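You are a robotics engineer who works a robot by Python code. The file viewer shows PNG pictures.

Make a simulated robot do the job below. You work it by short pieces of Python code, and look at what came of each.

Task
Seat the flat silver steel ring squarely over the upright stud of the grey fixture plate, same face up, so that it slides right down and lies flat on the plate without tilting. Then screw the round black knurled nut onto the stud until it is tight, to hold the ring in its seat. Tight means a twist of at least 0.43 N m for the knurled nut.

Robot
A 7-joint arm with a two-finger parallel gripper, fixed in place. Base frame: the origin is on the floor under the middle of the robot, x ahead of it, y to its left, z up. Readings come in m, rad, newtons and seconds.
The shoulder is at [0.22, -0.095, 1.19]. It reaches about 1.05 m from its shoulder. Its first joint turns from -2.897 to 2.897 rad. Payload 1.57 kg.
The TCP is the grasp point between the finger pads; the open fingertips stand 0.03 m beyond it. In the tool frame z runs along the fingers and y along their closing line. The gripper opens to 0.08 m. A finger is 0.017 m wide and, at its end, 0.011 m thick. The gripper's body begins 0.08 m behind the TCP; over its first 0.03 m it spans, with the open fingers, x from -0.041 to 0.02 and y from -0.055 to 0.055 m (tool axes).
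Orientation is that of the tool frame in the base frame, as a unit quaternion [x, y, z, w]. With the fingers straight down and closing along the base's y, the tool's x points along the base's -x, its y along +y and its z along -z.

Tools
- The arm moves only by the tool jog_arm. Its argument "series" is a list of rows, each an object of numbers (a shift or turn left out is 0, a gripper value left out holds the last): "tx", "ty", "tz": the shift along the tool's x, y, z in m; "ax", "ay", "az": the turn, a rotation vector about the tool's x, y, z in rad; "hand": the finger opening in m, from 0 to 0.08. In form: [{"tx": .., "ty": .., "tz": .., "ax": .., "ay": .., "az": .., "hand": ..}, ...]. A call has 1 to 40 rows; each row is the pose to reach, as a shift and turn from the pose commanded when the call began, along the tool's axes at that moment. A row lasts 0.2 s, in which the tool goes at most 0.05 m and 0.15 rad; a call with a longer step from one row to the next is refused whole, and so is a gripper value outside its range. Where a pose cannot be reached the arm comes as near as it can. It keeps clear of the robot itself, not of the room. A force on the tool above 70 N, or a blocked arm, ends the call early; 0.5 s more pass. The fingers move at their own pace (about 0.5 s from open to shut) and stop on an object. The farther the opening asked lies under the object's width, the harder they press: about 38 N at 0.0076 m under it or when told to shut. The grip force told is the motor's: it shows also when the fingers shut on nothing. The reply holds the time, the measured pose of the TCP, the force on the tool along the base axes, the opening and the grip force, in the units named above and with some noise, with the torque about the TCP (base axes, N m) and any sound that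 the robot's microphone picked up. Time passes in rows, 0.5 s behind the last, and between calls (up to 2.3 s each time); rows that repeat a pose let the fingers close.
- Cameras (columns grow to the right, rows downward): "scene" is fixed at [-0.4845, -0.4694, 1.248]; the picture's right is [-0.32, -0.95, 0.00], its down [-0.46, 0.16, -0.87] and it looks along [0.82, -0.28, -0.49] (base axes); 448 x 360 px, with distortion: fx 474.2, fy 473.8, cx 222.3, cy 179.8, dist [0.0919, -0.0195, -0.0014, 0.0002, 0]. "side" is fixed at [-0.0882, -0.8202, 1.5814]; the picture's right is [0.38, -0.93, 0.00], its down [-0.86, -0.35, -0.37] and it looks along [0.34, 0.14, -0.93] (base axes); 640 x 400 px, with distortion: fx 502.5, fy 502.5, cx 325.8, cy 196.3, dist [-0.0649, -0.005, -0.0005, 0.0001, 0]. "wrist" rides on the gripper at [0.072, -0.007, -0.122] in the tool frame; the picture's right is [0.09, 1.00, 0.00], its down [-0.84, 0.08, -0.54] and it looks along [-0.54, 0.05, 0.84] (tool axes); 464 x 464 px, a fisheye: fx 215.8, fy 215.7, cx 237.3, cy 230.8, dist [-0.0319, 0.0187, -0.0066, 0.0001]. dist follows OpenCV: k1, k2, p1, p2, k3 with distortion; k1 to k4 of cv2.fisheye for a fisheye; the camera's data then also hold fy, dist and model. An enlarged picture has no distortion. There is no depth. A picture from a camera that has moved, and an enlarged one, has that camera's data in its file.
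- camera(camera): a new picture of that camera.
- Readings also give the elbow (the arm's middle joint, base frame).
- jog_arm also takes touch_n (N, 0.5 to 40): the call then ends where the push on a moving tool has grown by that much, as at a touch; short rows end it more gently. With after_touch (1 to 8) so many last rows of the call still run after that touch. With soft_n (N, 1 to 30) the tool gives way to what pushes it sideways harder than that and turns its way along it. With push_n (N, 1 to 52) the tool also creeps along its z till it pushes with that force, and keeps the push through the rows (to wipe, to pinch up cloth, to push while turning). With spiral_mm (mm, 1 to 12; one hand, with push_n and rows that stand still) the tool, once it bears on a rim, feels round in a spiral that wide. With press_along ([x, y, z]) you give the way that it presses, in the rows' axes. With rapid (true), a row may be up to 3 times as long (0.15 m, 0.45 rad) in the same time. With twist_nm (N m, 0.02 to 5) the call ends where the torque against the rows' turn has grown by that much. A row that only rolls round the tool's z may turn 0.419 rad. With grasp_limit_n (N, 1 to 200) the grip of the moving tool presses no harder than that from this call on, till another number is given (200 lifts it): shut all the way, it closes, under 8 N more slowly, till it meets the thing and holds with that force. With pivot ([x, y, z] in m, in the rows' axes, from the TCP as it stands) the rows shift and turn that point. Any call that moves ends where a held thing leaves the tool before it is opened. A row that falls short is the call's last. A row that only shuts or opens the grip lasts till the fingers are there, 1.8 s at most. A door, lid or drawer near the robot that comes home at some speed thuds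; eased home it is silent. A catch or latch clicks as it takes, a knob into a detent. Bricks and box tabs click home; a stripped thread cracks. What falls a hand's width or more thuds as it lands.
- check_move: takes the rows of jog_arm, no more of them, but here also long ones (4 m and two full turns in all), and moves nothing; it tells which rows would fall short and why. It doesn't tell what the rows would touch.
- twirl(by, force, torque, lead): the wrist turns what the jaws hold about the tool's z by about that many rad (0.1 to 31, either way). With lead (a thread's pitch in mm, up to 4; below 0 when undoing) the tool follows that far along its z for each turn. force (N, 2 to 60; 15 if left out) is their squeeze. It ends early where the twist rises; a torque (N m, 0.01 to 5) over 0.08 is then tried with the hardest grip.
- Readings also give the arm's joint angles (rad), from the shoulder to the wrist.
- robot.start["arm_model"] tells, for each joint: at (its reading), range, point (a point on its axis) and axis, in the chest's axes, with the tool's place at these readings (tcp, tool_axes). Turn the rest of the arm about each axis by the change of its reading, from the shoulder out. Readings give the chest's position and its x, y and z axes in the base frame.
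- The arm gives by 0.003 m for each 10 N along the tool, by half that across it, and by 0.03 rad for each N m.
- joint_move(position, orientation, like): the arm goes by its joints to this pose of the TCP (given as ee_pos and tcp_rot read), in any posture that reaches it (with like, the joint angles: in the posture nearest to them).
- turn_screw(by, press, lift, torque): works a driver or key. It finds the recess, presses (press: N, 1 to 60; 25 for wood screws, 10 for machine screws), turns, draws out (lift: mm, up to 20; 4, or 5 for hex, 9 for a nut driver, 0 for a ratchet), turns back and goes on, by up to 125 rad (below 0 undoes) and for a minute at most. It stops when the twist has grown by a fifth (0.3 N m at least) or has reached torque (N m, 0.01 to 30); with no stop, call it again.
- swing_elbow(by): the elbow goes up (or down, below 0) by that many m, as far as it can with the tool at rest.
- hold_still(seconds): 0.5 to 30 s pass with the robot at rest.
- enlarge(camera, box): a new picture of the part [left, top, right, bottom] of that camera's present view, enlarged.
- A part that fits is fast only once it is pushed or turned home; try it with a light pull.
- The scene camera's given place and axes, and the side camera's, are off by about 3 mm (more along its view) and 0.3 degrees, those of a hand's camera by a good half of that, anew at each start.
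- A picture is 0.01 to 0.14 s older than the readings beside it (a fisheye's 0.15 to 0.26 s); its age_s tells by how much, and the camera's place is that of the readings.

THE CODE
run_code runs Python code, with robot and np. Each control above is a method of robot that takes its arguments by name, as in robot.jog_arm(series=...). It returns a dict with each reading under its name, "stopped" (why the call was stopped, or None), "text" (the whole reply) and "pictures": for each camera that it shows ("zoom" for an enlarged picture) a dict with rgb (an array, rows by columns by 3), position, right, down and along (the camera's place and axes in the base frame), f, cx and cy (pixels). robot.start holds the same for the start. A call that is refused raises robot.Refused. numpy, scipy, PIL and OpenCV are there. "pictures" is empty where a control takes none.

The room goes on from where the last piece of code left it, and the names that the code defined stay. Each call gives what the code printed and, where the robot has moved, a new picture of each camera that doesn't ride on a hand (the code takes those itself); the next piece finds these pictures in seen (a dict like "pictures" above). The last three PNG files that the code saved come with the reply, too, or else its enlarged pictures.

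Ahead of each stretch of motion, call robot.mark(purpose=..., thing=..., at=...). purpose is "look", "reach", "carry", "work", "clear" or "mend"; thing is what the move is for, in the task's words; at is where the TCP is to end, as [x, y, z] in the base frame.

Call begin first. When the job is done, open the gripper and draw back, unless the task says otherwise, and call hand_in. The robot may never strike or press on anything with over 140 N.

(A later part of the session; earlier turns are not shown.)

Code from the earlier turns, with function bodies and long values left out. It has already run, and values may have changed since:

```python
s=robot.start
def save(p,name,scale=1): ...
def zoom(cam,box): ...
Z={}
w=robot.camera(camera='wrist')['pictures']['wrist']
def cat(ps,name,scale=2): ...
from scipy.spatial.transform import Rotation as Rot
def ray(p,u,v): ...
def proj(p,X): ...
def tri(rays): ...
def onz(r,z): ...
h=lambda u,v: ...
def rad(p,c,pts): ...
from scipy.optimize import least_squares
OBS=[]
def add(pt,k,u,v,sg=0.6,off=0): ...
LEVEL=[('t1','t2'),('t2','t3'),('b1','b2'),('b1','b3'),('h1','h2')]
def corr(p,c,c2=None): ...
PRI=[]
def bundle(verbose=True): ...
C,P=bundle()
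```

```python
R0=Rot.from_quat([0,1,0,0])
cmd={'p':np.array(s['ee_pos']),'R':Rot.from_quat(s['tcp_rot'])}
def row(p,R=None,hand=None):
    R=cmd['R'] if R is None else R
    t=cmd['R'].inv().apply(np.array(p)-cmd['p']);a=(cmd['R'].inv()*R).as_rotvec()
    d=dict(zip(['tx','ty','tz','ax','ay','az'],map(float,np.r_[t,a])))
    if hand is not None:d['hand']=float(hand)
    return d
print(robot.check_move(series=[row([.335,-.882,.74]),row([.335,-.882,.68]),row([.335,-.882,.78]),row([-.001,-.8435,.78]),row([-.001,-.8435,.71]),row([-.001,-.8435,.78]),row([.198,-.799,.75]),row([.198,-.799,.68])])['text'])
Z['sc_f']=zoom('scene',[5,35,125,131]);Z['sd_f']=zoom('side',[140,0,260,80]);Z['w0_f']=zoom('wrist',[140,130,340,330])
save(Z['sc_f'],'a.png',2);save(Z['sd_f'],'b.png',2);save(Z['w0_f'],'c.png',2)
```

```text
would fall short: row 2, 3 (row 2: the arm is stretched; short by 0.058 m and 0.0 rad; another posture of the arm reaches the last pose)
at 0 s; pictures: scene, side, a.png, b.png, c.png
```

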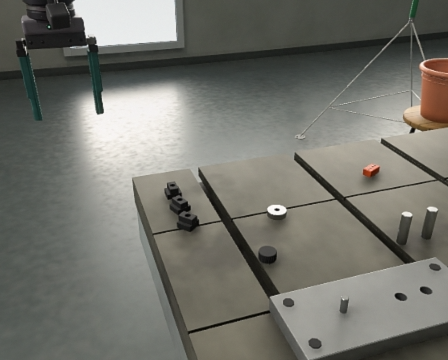

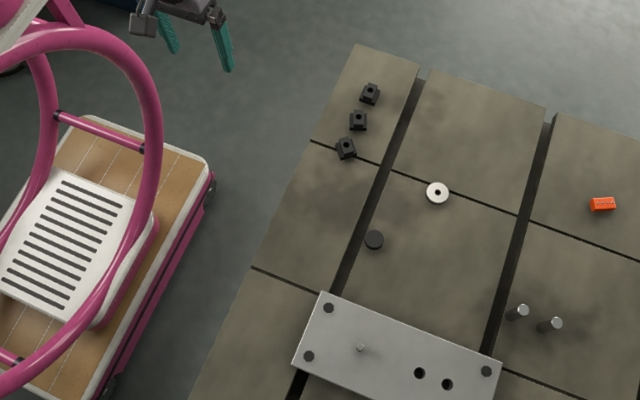

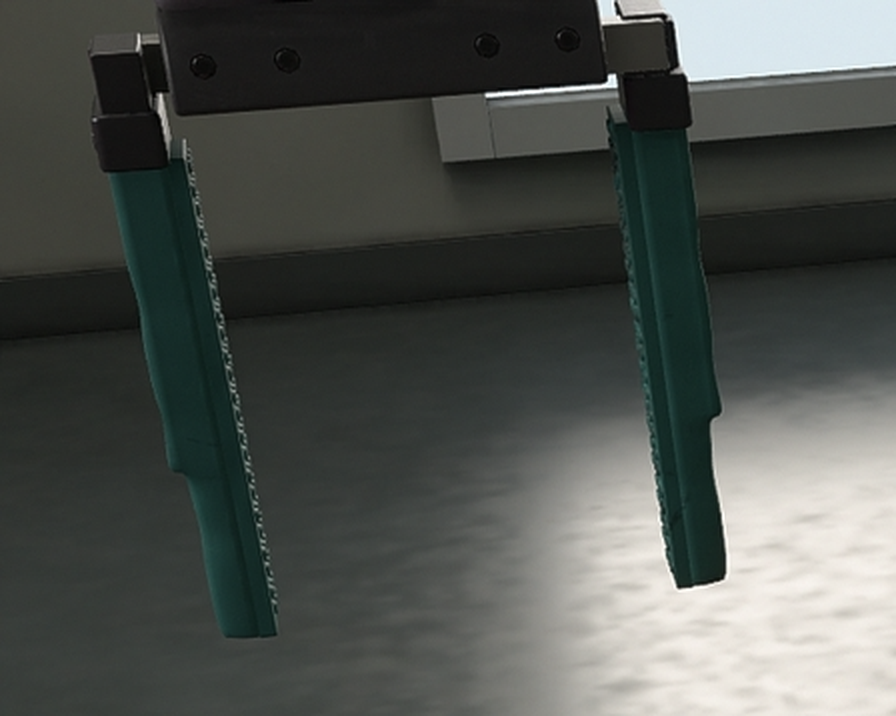

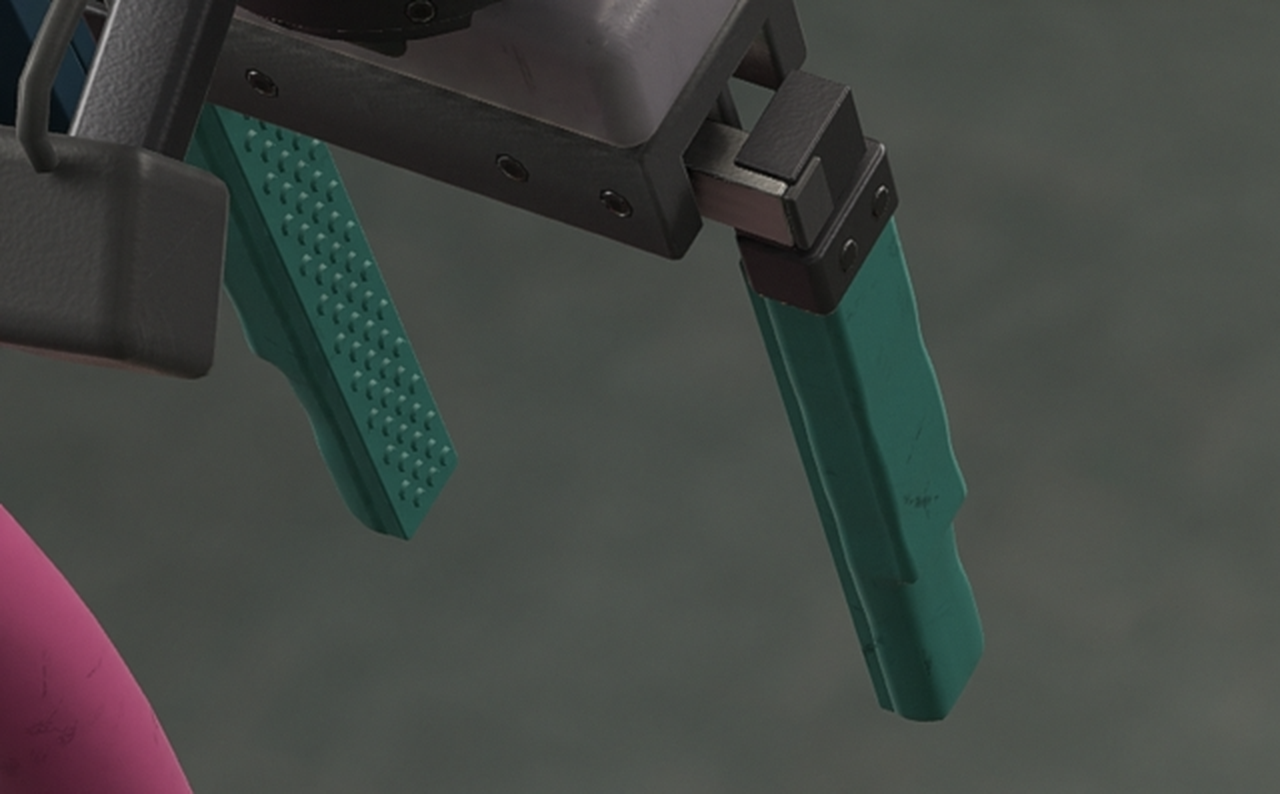

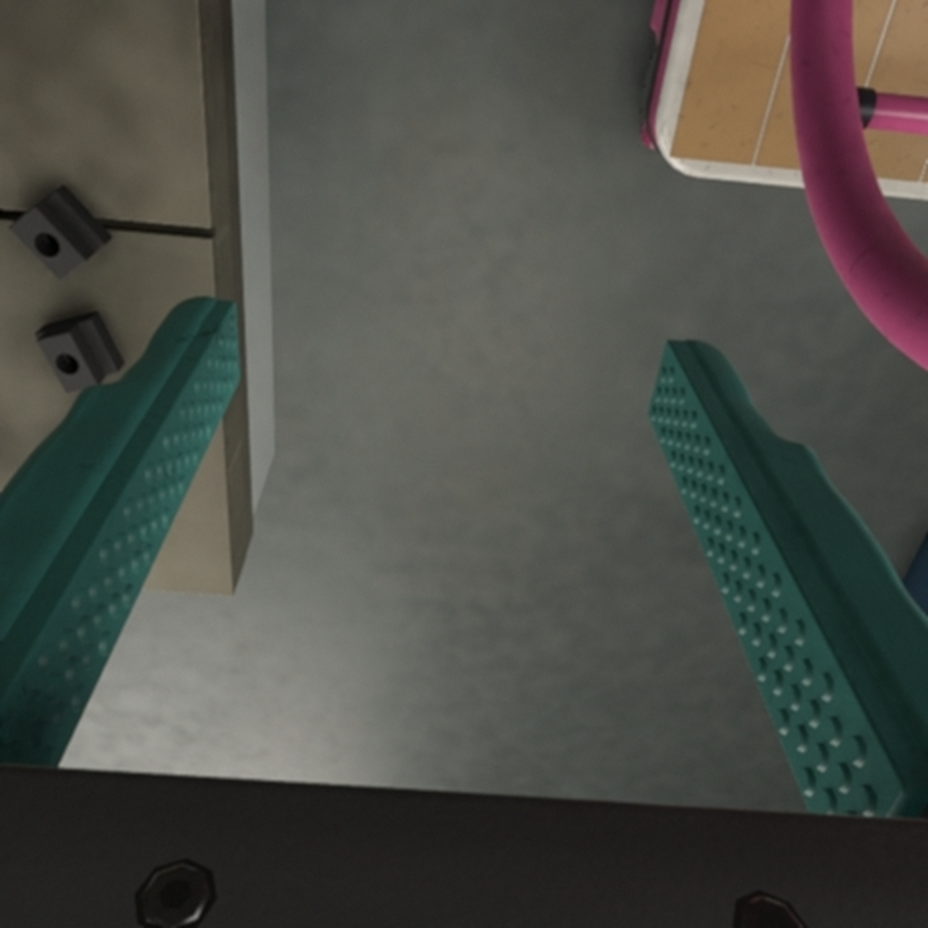

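```python
p0=np.array(s['ee_pos']);Rs=Rot.from_quat(s['tcp_rot'])
tips=np.array([[.0085,-.04,.03],[-.0085,-.04,.03],[.0085,.04,.03],[-.0085,.04,.03]])
for k,c in(('w0_f','wrist'),('sd_f','side'),('sc_f','scene')):
    print(k,(proj(corr(Z[k],C[c]),p0+Rs.apply(tips))*2+.5).round(1).tolist(),(proj(Z[k],p0+Rs.apply(tips))*2+.5).round(1).tolist())
add('fLn','w0_f',237,302,1);add('fLn','sd_f',880,708,1);add('fLn','sc_f',677,587,1)
add('fRn','w0_f',669,341,1);add('fRn','sd_f',409,540,1);add('fRn','sc_f',276,635,1)
add('fRf','w0_f',649,414,1);add('fRf','sd_f',458,461,1)
C,P=bundle()
for n in('fLn','fRn','fRf'):print(n,Rs.inv().apply(P[n]-p0))
def ori(yaw,lean=0):
    # yaw: turn about base z from the start attitude; lean: fingers tip toward the tool's -x
    return Rot.from_euler('z',yaw,degrees=True)*R0*Rot.from_euler('y',-lean,degrees=True)
Rr=ori(-85,12);print(Rr.as_matrix())
tipoff=Rr.apply([0,0,.025])
g=np.array([.335,-.882,.661])-tipoff;g2=np.array([-.001,-.8435,.691])-tipoff
print(robot.check_move(series=[row(g+[0,0,.06],Rr),row(g-[0,0,.005],Rr),row(g+[0,0,.1],Rr),row(g2+[0,0,.07],Rr),row(g2,Rr)])['text'])
```

```text
w0_f [[246.7, 297.8], [249.9, 378.3], [661.6, 334.0], [642.7, 410.6]] [[250.4, 299.1], [253.3, 378.4], [659.9, 334.8], [641.3, 410.4]]
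sd_f [[874.7, 711.7], [923.6, 625.9], [412.8, 550.6], [464.6, 467.4]] [[852.1, 718.5], [901.3, 632.7], [389.5, 556.5], [441.6, 473.3]]
sc_f [[672.2, 599.6], [663.9, 572.3], [279.6, 646.0], [278.3, 617.1]] [[683.4, 566.9], [674.9, 539.7], [290.5, 612.4], [289.1, 583.5]]
chi2 12.854068668973985 dof 37
scene [ 0.0017 -0.0017 -0.0012  0.0064  0.0009  0.0025]
side [-0.0016 -0.0004 -0.0015 -0.0021 -0.003   0.0006]
wrist [ 0.0001 -0.0003  0.002   0.0002 -0.0001  0.0001]
w0 [ 0.     -0.      0.0001  0.0001 -0.0001  0.    ]
b1 [ 0.0434 -0.7674  0.6865] [0.0016 0.0017 0.0029]
b2 [-0.0463 -0.7671  0.6866] [0.0016 0.0017 0.0029]
b3 [ 0.0427 -1.0583  0.6865] [0.0018 0.0029 0.003 ]
fLn [ 0.26   -0.5144  0.9716] [0.0016 0.0012 0.0019]
fRf [ 0.2765 -0.4329  0.9718] [0.0022 0.0017 0.0031]
fRn [ 0.2607 -0.4326  0.9713] [0.0016 0.0013 0.002 ]
h1 [-0.0017 -0.9527  0.6845] [0.0017 0.0024 0.003 ]
h2 [-0.0019 -1.0025  0.6846] [0.0017 0.0026 0.003 ]
nut [ 0.1978 -0.7987  0.6722] [0.0018 0.0019 0.0031]
ring [ 0.3344 -0.8816  0.6691] [0.0022 0.0023 0.0033]
stud [-0.0014 -0.8432  0.714 ] [0.0016 0.0019 0.0028]
t1 [ 0.3576 -0.6792  0.6827] [0.0022 0.0016 0.0032]
t2 [ 0.4273 -0.6794  0.6828] [0.0025 0.0016 0.0033]
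t3 [ 0.4972 -0.6795  0.6828] [0.0028 0.0017 0.0033]
[]
fLn [ 0.0091 -0.0413  0.0268]
fRn [0.0085 0.0405 0.0272]
fRf [-0.0073  0.0402  0.0267]
[[-0.0853  0.9962  0.0181]
 [ 0.9744  0.0872 -0.2071]
 [-0.2079  0.     -0.9781]]
every row is in reach
at 0 s; pictures: scene, side
```

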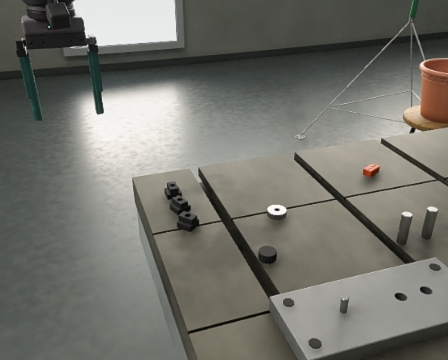

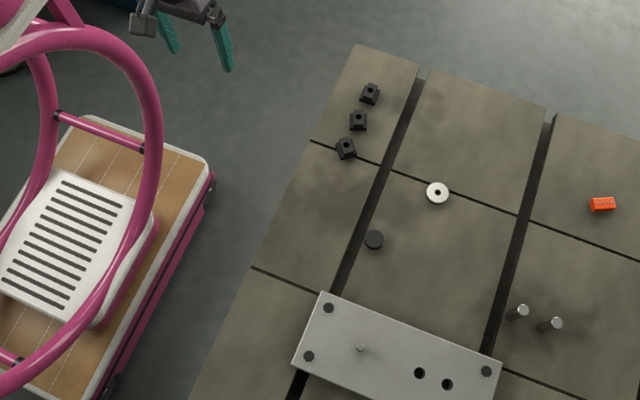

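```python
from scipy.spatial.transform import Slerp
from math import comb
def show(r):
    print(r['text'].split('chest position')[0].replace('\n',' | '), '|| stopped:',r['stopped'])
    t=r['text'].split('chest axes')[-1].split('\n',1)
    if len(t)>1: print('  extra:',t[1])
def path(p1,R1=None,ctrl=(),hand=None,vmax=.04,wmax=.125,nmin=3,hand_from=0):
    R1=cmd['R'] if R1 is None else R1
    cp=[cmd['p']]+[np.array(c) for c in ctrl]+[np.array(p1)];k=len(cp)-1
    u=np.linspace(0,1,400);B=sum(comb(k,i)*np.outer(u**i*(1-u)**(k-i),cp[i]) for i in range(k+1))
    L=np.r_[0,np.cumsum(np.linalg.norm(np.diff(B,axis=0),axis=1))]+u*1e-9
    ang=(cmd['R'].inv()*R1).magnitude()
    n=max(nmin,int(np.ceil(1.5*max(L[-1]/vmax,ang/wmax))))
    sl=Slerp([0,1],Rot.concatenate([cmd['R'],R1]));rows=[]
    for i in range(1,n+1):
        t=i/n;e=min(1,t*t*(3-2*t))
        p=[np.interp(e*L[-1],L,B[:,j]) for j in range(3)]
        rows.append(row(p,sl(e),hand if t>=hand_from else None))
    return rows
def go(p1,R1=None,kw={},**k):
    global last
    R1=cmd['R'] if R1 is None else R1
    last=robot.jog_arm(series=path(p1,R1,**k),**kw)
    if last['stopped']: cmd['p']=np.array(last['ee_pos']);cmd['R']=Rot.from_quat(last['tcp_rot'])
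    else: cmd['p']=np.array(p1,float);cmd['R']=R1
    show(last)
    print('  err mm',((np.array(last['ee_pos'])-p1)*1e3).round(1),'rot (base)',(Rot.from_quat(last['tcp_rot'])*R1.inv()).as_rotvec())
    return last
Rr=ori(-90,12)
g=P['ring']-[0,0,.007]-Rr.apply([0,0,.022])
print(robot.check_move(series=[row(g+[0,0,.05],Rr),row(g-[0,0,.008],Rr)])['text'])
pre=g+[0,0,.045]
robot.mark(purpose='reach',thing='flat silver steel ring',at=pre.tolist())
go(pre,Rr,ctrl=[pre+[0,0.04,.14]],hand=.064)
def zoom_at(cam,X,half,pic=None):
    pic=pic or robot.camera(camera=cam)['pictures'][cam]
    u,v=proj(corr(pic,C[cam]),X)[0]
    H,W=pic['rgb'].shape[:2]
    u=min(max(u,half),W-half);v=min(max(v,half),H-half)
    return zoom(cam,[round(u-half),round(v-half),round(u+half),round(v+half)])
w1=robot.camera(camera='wrist')['pictures']['wrist']
Z['w1_ring']=zoom_at('wrist',P['ring'],40,w1)
Z['w1_nut']=zoom_at('wrist',P['nut'],30,w1)
save(w1,'w.png',2);cat([Z['w1_ring'],Z['w1_nut']],'a.png')
```

```text
every row is in reach
t: 5.0 | ee_pos: [0.3335, -0.8787, 0.728] | tcp_rot: [0.703, 0.703, -0.075, 0.072] | wrist_force: [0.0, 0.5, 0.8] | torque: [-0.02, -0.01, 0.0] | opening: 0.064 | grasp_force: 0.0 | joint angles: [1.257, 1.515, -0.401, 0.852, 0.37, 0.754, -0.3] | elbow: [0.337, -0.5139, 1.1766] | joints allow a turn about the tool's z of: [3.665, -3.142] |  || stopped: None
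  err mm [-0.9 -1.7 -0.6] rot (base) [ 0.0011  0.0042 -0.0004]
at 5 s; pictures: scene, side, w.png, a.png
```

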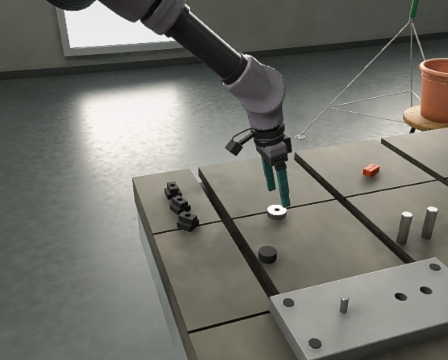

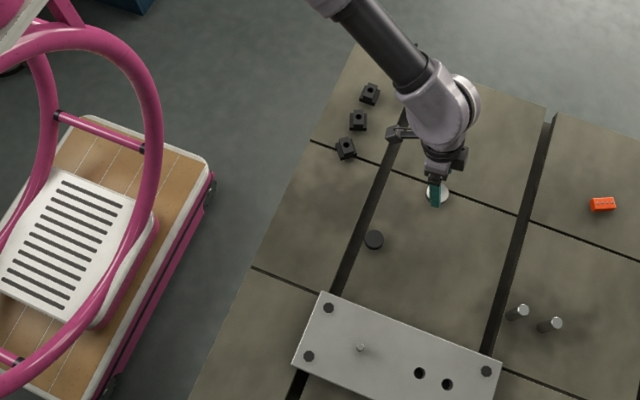

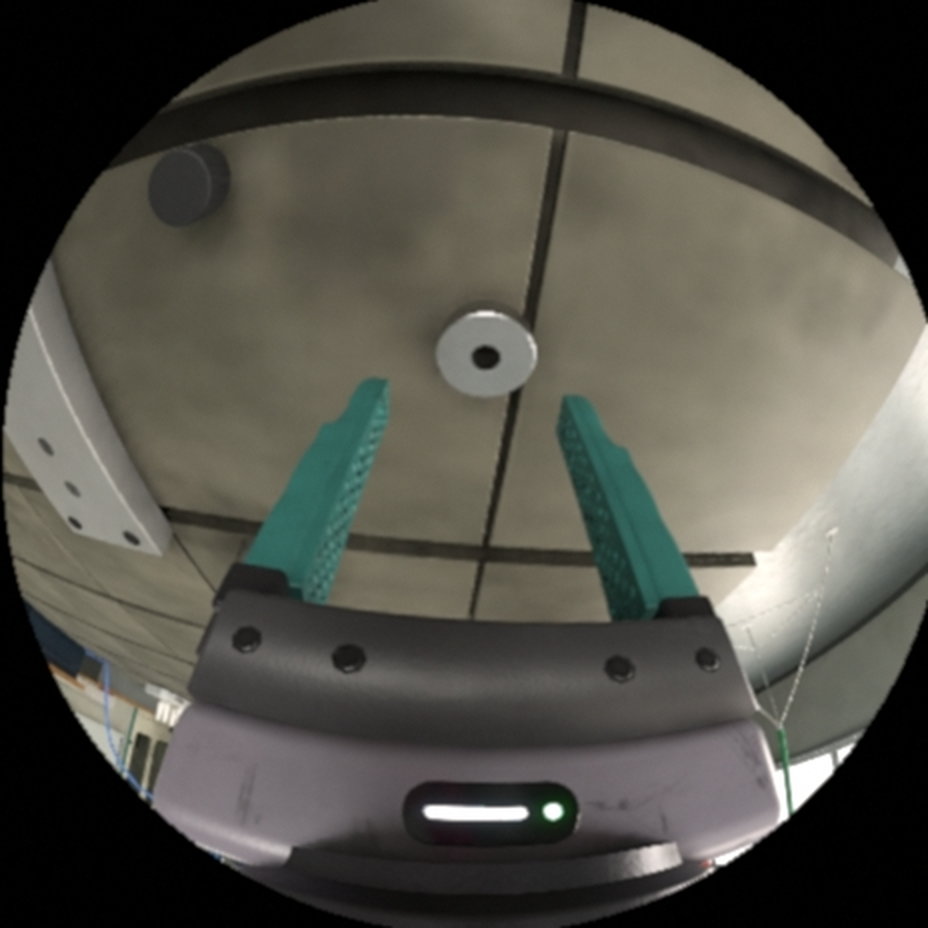

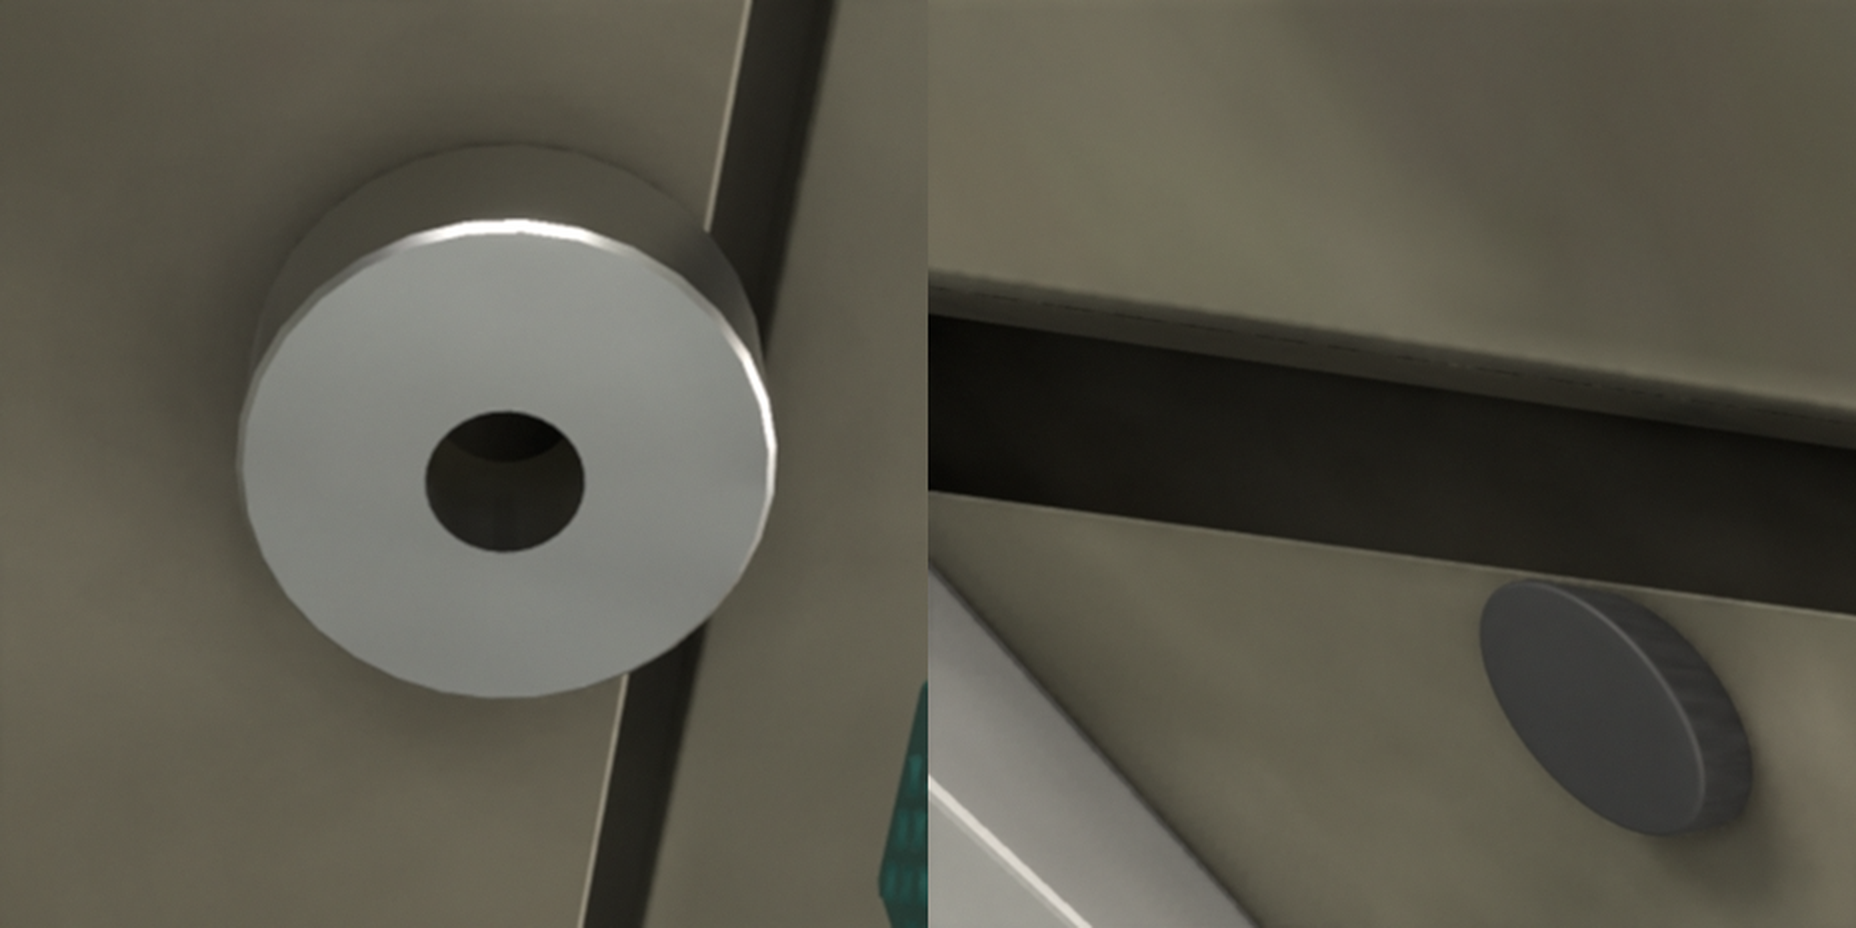

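```python
add('ring','w1_ring',505,482.5);add('nut','w1_nut',1594,708,1.5,928)
C,P=bundle()
p1=np.array(last['ee_pos']);R1=Rot.from_quat(last['tcp_rot'])
Z['sc_g']=zoom_at('scene',P['ring']+[0,0,.025],30);Z['sd_g']=zoom_at('side',P['ring']+[0,0,.025],33)
Z['w1_f']=zoom('wrist',[170,140,310,280])
cat([Z['sc_g'],Z['sd_g']],'a.png');save(Z['w1_f'],'b.png',2)
tips1=np.array([[.0085,-.032,.027],[-.0085,-.032,.027],[.0085,.032,.027],[-.0085,.032,.027]])
for k,c in(('w1_f','wrist'),('sd_g','side'),('sc_g','scene')):
    print(k,(proj(corr(Z[k],C[c]),p1+R1.apply(tips1))*2+.5).round(1).tolist())
print(Z['w1_f']['position'],Z['w1_ring']['position'],w1['position'],R1.inv().apply(w1['position']-p1),Rs.inv().apply(w['position']-p0))
```

```text
chi2 23.86944432472462 dof 41
scene [ 0.0014 -0.0015  0.0016  0.0078  0.0006  0.0028]
side [-0.0013 -0.0012  0.0001 -0.0007 -0.0018 -0.0002]
wrist [-0.0006  0.0008  0.0037 -0.0007 -0.0001 -0.0013]
w0 [ 0.0001  0.0001  0.     -0.0006 -0.0003  0.0005]
w1 [-0.0001 -0.      0.0001  0.0002  0.0003 -0.0012]
b1 [ 0.0464 -0.7678  0.6859] [0.0007 0.0008 0.0017]
b2 [-0.0433 -0.7675  0.6859] [0.0008 0.0008 0.0017]
b3 [ 0.0458 -1.0586  0.6859] [0.001  0.0014 0.0017]
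fLn [ 0.2621 -0.5147  0.9714] [0.0008 0.0007 0.0015]
fRf [ 0.2783 -0.4336  0.9719] [0.0016 0.0014 0.0027]
fRn [ 0.2627 -0.4331  0.9711] [0.0009 0.0009 0.0016]
h1 [ 0.0013 -0.9531  0.6839] [0.0009 0.0011 0.0017]
h2 [ 0.0011 -1.0029  0.684 ] [0.0009 0.0012 0.0018]
nut [ 0.2008 -0.799   0.6717] [0.0007 0.0008 0.0017]
ring [ 0.3372 -0.8819  0.6691] [0.0008 0.001  0.0019]
stud [ 0.0015 -0.8436  0.7134] [0.0008 0.0009 0.0016]
t1 [ 0.3603 -0.6796  0.6827] [0.0008 0.0008 0.0019]
t2 [ 0.43   -0.6798  0.6829] [0.001  0.0009 0.0019]
t3 [ 0.5    -0.6798  0.683 ] [0.0012 0.0009 0.002 ]
[('nut', 'wrist', 'w1', array([-0.9,  1.8]))]
w1_f [[189.8, 358.8], [191.4, 483.1], [707.1, 404.9], [680.6, 524.2]]
sd_g [[547.2, 569.5], [653.4, 598.7], [667.8, 225.9], [772.3, 252.4]]
sc_g [[509.2, 434.3], [593.4, 402.0], [365.8, 267.0], [446.3, 236.7]]
[ 0.3275 -0.7822  0.8339] [ 0.3275 -0.7822  0.8339] [ 0.3275 -0.7822  0.8339] [ 0.0725 -0.0065 -0.1235] [ 0.0711 -0.0076 -0.1227]
at 5 s; pictures: b.png
```

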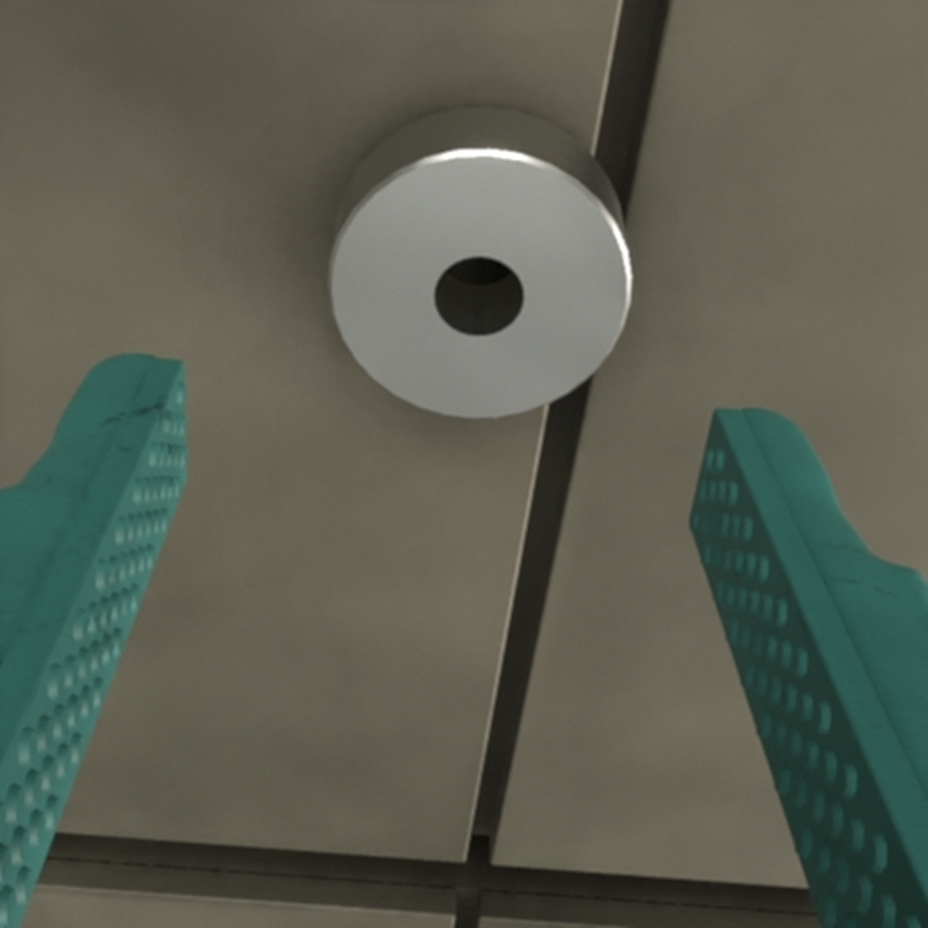

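View /workdir/runs/start0/a.png

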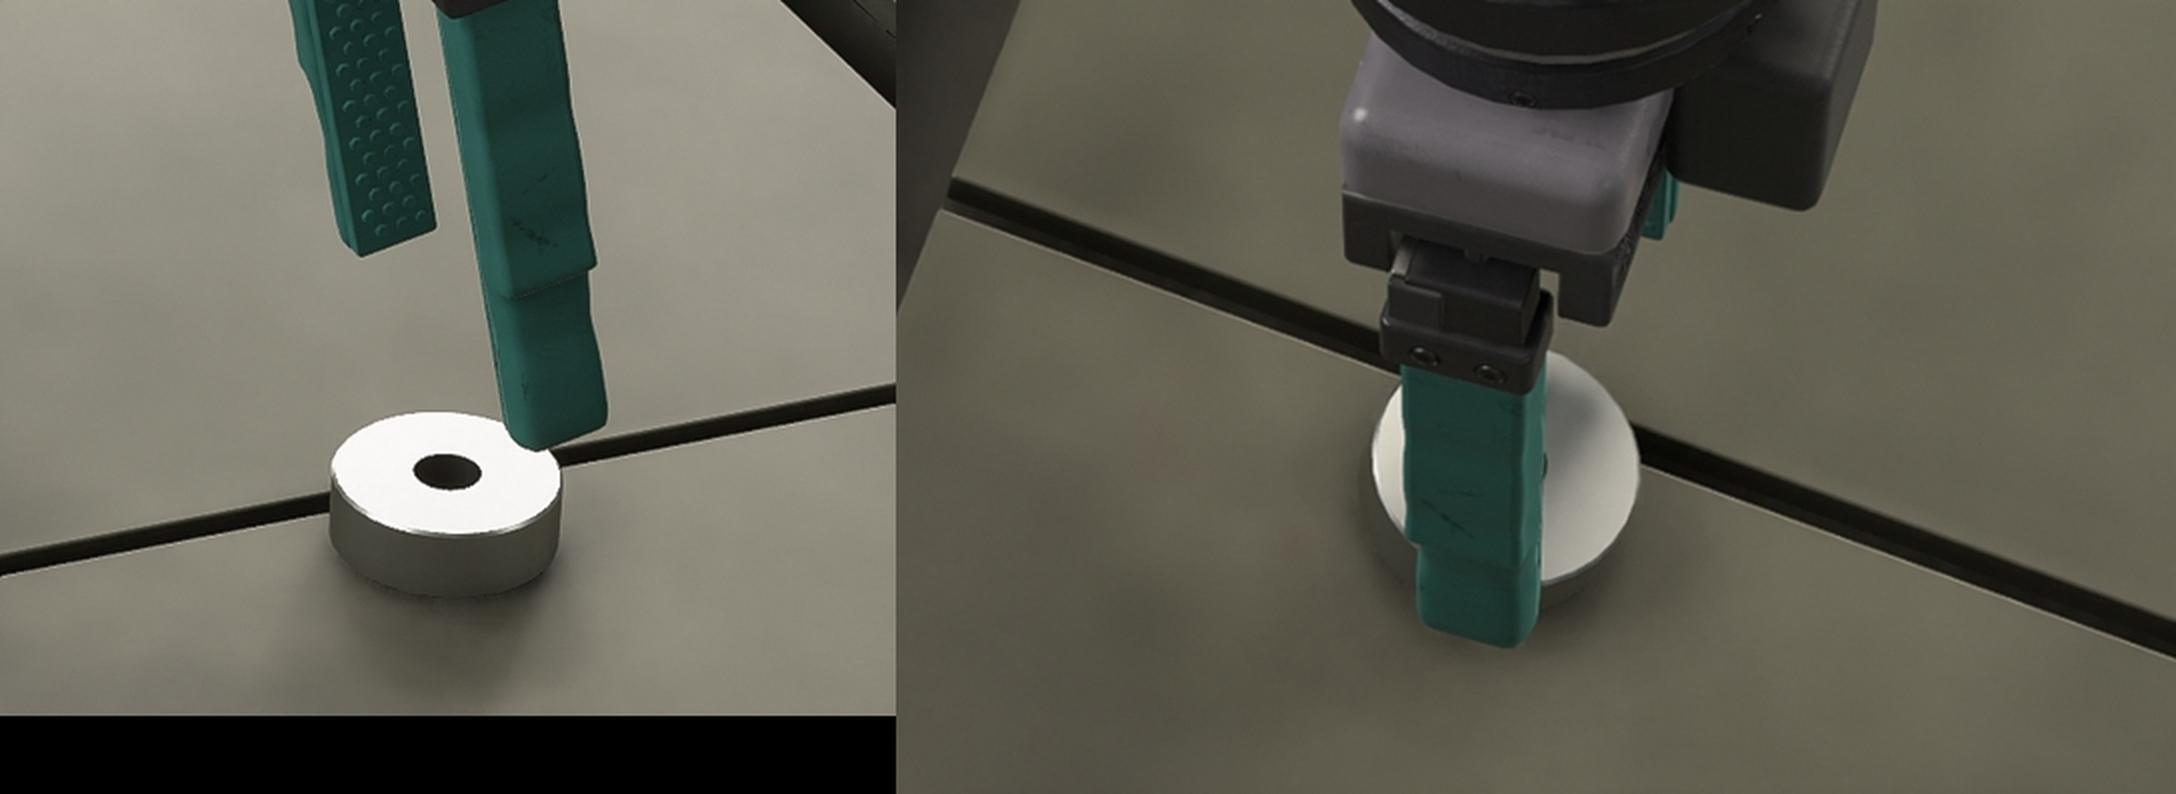

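```python
add('gRn','w1_f',715,409,1);add('gRn','sc_g',360,257,1)
add('gRf','w1_f',690,524,1);add('gRf','sc_g',437.5,228.5,1);add('gRf','sd_g',1662,240,1.5,896)
C,P=bundle()
wc=corr(Z['w1_f'],C['wrist'],C['w1'])
for n in('gRn','gRf'):print(n,R1.inv().apply(P[n]-p1), Rr.inv().apply(P[n]-cmd['p']))
print('ring in cmd tool',Rr.inv().apply(P['ring']-cmd['p']))
wc=corr(Z['w1_ring'],C['wrist'],C['w1'])
print(rad(wc,P['ring'],[(505,482.5),(425,482),(585,482),(505,411),(505,552),(238,465),(776,465),(505,698)]))
for t in (.012,.013,.014,.015):print(t,proj(wc,P['ring']+[-.002,.0215,-t])*2+.5,proj(wc,P['ring']+[0,-.0065,-t])*2+.5)
print(robot.camera(camera='wrist').keys())
```

```text
chi2 24.04762671483004 dof 45
scene [ 0.0014 -0.0014  0.0015  0.0078  0.0007  0.0028]
side [-0.0013 -0.0011  0.0001 -0.0007 -0.0018 -0.0001]
wrist [-0.0006  0.0008  0.0037 -0.0007 -0.0001 -0.0013]
w0 [ 0.0001  0.0001  0.     -0.0006 -0.0003  0.0005]
w1 [-0.0001 -0.      0.0001  0.0002  0.0003 -0.0013]
b1 [ 0.0463 -0.7678  0.6859] [0.0007 0.0008 0.0017]
b2 [-0.0434 -0.7675  0.6859] [0.0008 0.0008 0.0017]
b3 [ 0.0457 -1.0587  0.6859] [0.0009 0.0014 0.0017]
fLn [ 0.2621 -0.5147  0.9714] [0.0008 0.0007 0.0015]
fRf [ 0.2783 -0.4335  0.9718] [0.0015 0.0014 0.0027]
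fRn [ 0.2627 -0.4331  0.9711] [0.0009 0.0009 0.0016]
gRf [ 0.366  -0.8909  0.7049] [0.0009 0.0011 0.0018]
gRn [ 0.3657 -0.8749  0.7019] [0.001  0.0011 0.0019]
h1 [ 0.0013 -0.9531  0.6838] [0.0008 0.0011 0.0017]
h2 [ 0.0011 -1.0029  0.6839] [0.0009 0.0012 0.0017]
nut [ 0.2008 -0.799   0.6717] [0.0007 0.0008 0.0016]
ring [ 0.3372 -0.882   0.669 ] [0.0008 0.001  0.0018]
stud [ 0.0015 -0.8436  0.7134] [0.0007 0.0009 0.0016]
t1 [ 0.3603 -0.6796  0.6827] [0.0008 0.0008 0.0018]
t2 [ 0.43   -0.6798  0.6828] [0.001  0.0009 0.0018]
t3 [ 0.5    -0.6799  0.6829] [0.0012 0.0009 0.0019]
[('nut', 'wrist', 'w1', array([-0.8,  1.9]))]
gRn [0.0091 0.0323 0.0246] [0.0077 0.0313 0.0257]
gRf [-0.0072  0.0326  0.025 ] [-0.0087  0.0316  0.026 ]
ring in cmd tool [0.0076 0.0029 0.0593]
[np.float64(0.006462475314576992), np.float64(0.00644991189655336), np.float64(0.0063693965409249795), np.float64(0.006502841948814215), np.float64(0.021553699372806018), np.float64(0.021722718727842247), np.float64(0.021272098618911873)]
0.012 [[511.3209 155.4648]] [[497.1637 475.0523]]
0.013 [[511.3534 150.0243]] [[497.2439 469.0042]]
0.014 [[511.3857 144.6271]] [[497.3236 462.9994]]
0.015 [[511.4177 139.2728]] [[497.4027 457.0376]]
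dict_keys(['stopped', 'text', 'taken', 'pictures'])
at 5 s; pictures: none, as the robot has not moved
```

```python
g=cmd['p']+[.0036,-.0001,-.0445]
robot.mark(purpose='reach',thing='flat silver steel ring',at=g.tolist())
rows=path(g,ctrl=[g+[0,0,.02]],vmax=.014)
rows+=[row(g,hand=.034)]
last=robot.jog_arm(series=rows);show(last)
if not last['stopped']:cmd['p']=g.copy()
print(cmd['p'])
g_ring=g.copy()
w2=robot.camera(camera='wrist')['pictures']['wrist']
Z['w2_f']=zoom('wrist',[170,140,310,280])
Z['sc_g2']=zoom_at('scene',P['ring'],30)
cat([Z['w2_f'],Z['sc_g2']],'grip.png')
```

```text
t: 7.1 | ee_pos: [0.3367, -0.8779, 0.6848] | tcp_rot: [0.703, 0.703, -0.074, 0.071] | wrist_force: [-0.5, -0.3, -0.2] | torque: [-0.01, -0.02, -0.01] | opening: 0.0423 | grasp_force: 31.3 | joint angles: [1.267, 1.621, -0.41, 0.728, 0.363, 0.766, -0.264] | elbow: [0.3336, -0.5146, 1.1314] | joints allow a turn about the tool's z of: [3.491, -3.142] |  || stopped: None
[ 0.338  -0.8771  0.6841]
at 7 s; pictures: scene, side, grip.png
```

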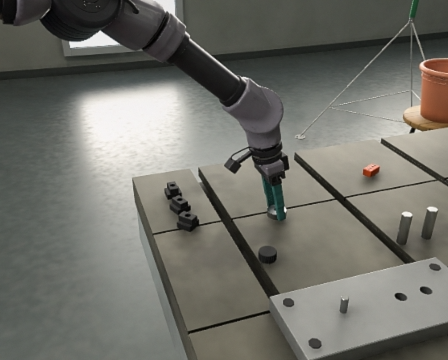

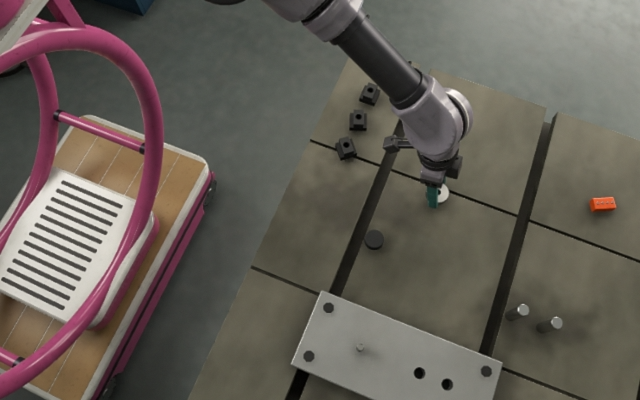

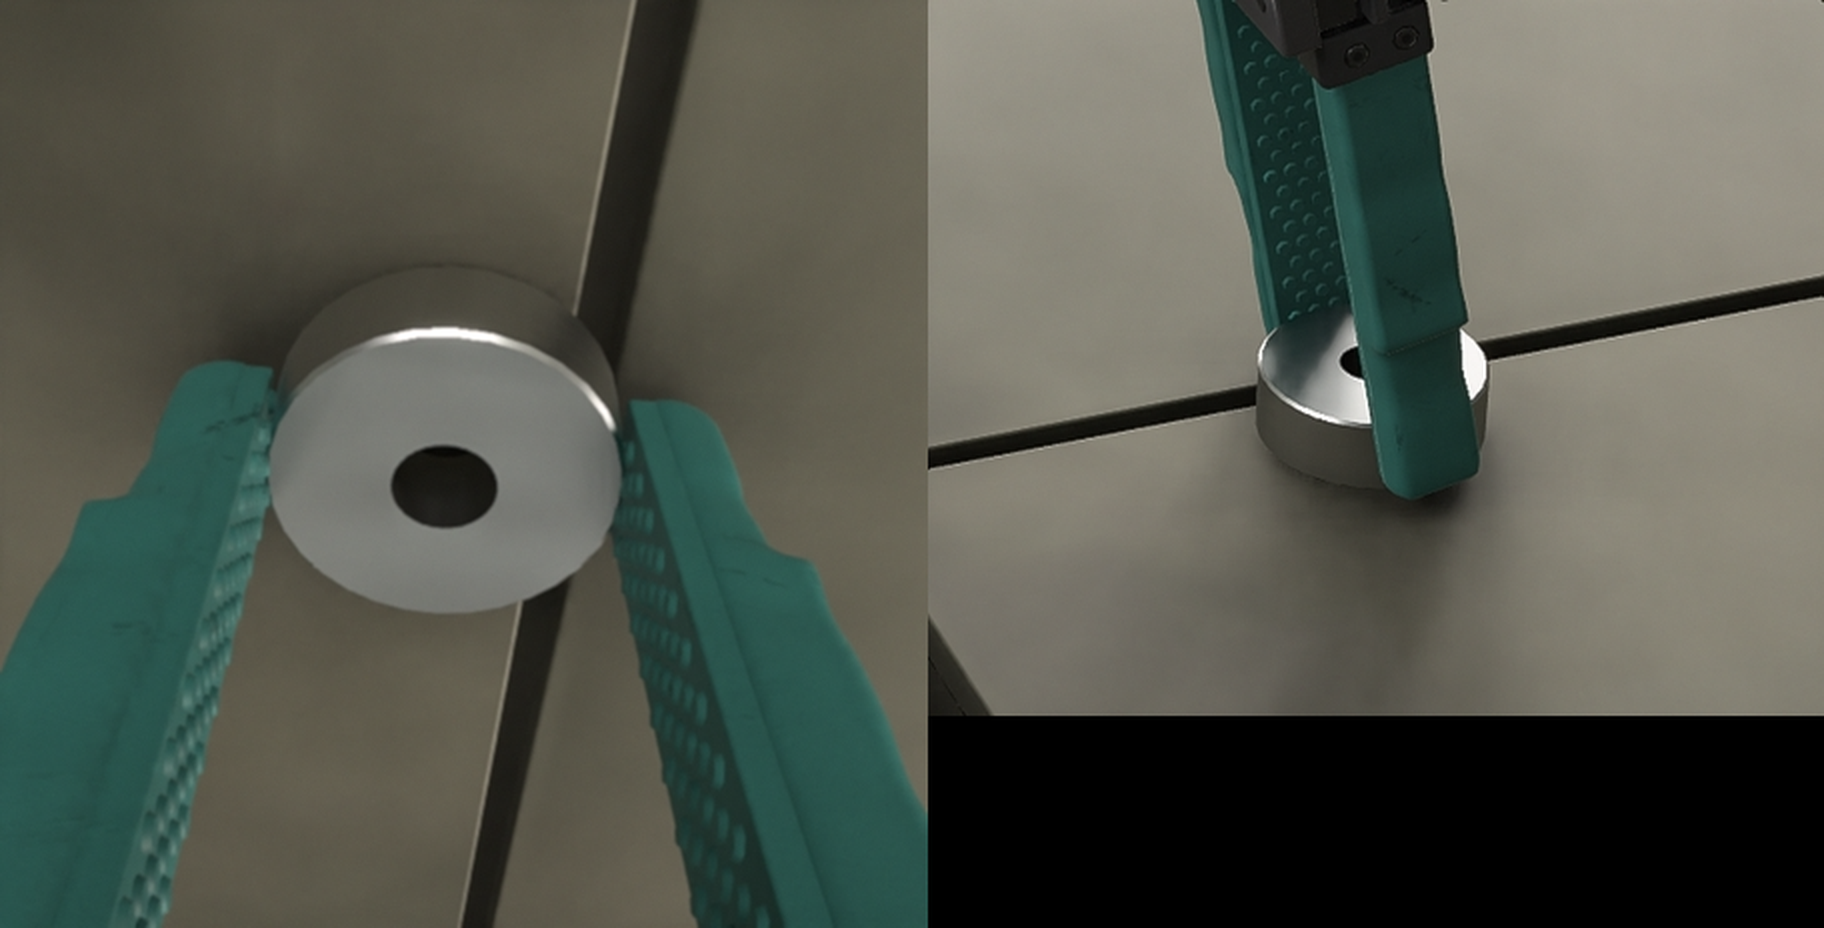

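```python
ringoff=P['ring']-g_ring
tgt=P['stud']+[0,0,.014+.02]-ringoff
print(tgt)
robot.mark(purpose='carry',thing='flat silver steel ring',at=tgt.tolist())
go(tgt,ctrl=[g_ring+[0,0,.13],tgt+[0.02,0,.06]],hand=.030)
w3=robot.camera(camera='wrist')['pictures']['wrist']
Z['w3_f']=zoom('wrist',[170,140,310,280])
Z['w3_s']=zoom('wrist',[200,150,280,230])
Z['sc_g3']=zoom_at('scene',P['stud']+[0,0,.01],32)
save(w3,'w3.png',2)
cat([Z['w3_f'],Z['sc_g3']],'over.png');save(Z['w3_s'],'over2.png',2)
```

```text
[ 0.0022 -0.8387  0.7625]
t: 8.5 | ee_pos: [0.279, -0.8664, 0.7641] | tcp_rot: [0.703, 0.704, -0.075, 0.072] | wrist_force: [-0.1, -0.1, -0.3] | torque: [0.01, 0.0, -0.02] | opening: 0.034 | grasp_force: 0.1 | joint angles: [1.312, 1.396, -0.375, 1.028, 0.414, 0.691, -0.426] | elbow: [0.3171, -0.5191, 1.2283] | joints allow a turn about the tool's z of: [3.84, -3.316] |  || stopped: stopped in row 6: the held thing left the tool; the commanded pose is now the measured one
  extra: stopped in row 6: the held thing left the tool; the commanded pose is now the measured one
  err mm [276.8 -27.7   1.6] rot (base) [0.0012 0.0044 0.001 ]
at 8 s; pictures: scene, side, w3.png, over.png, over2.png
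```

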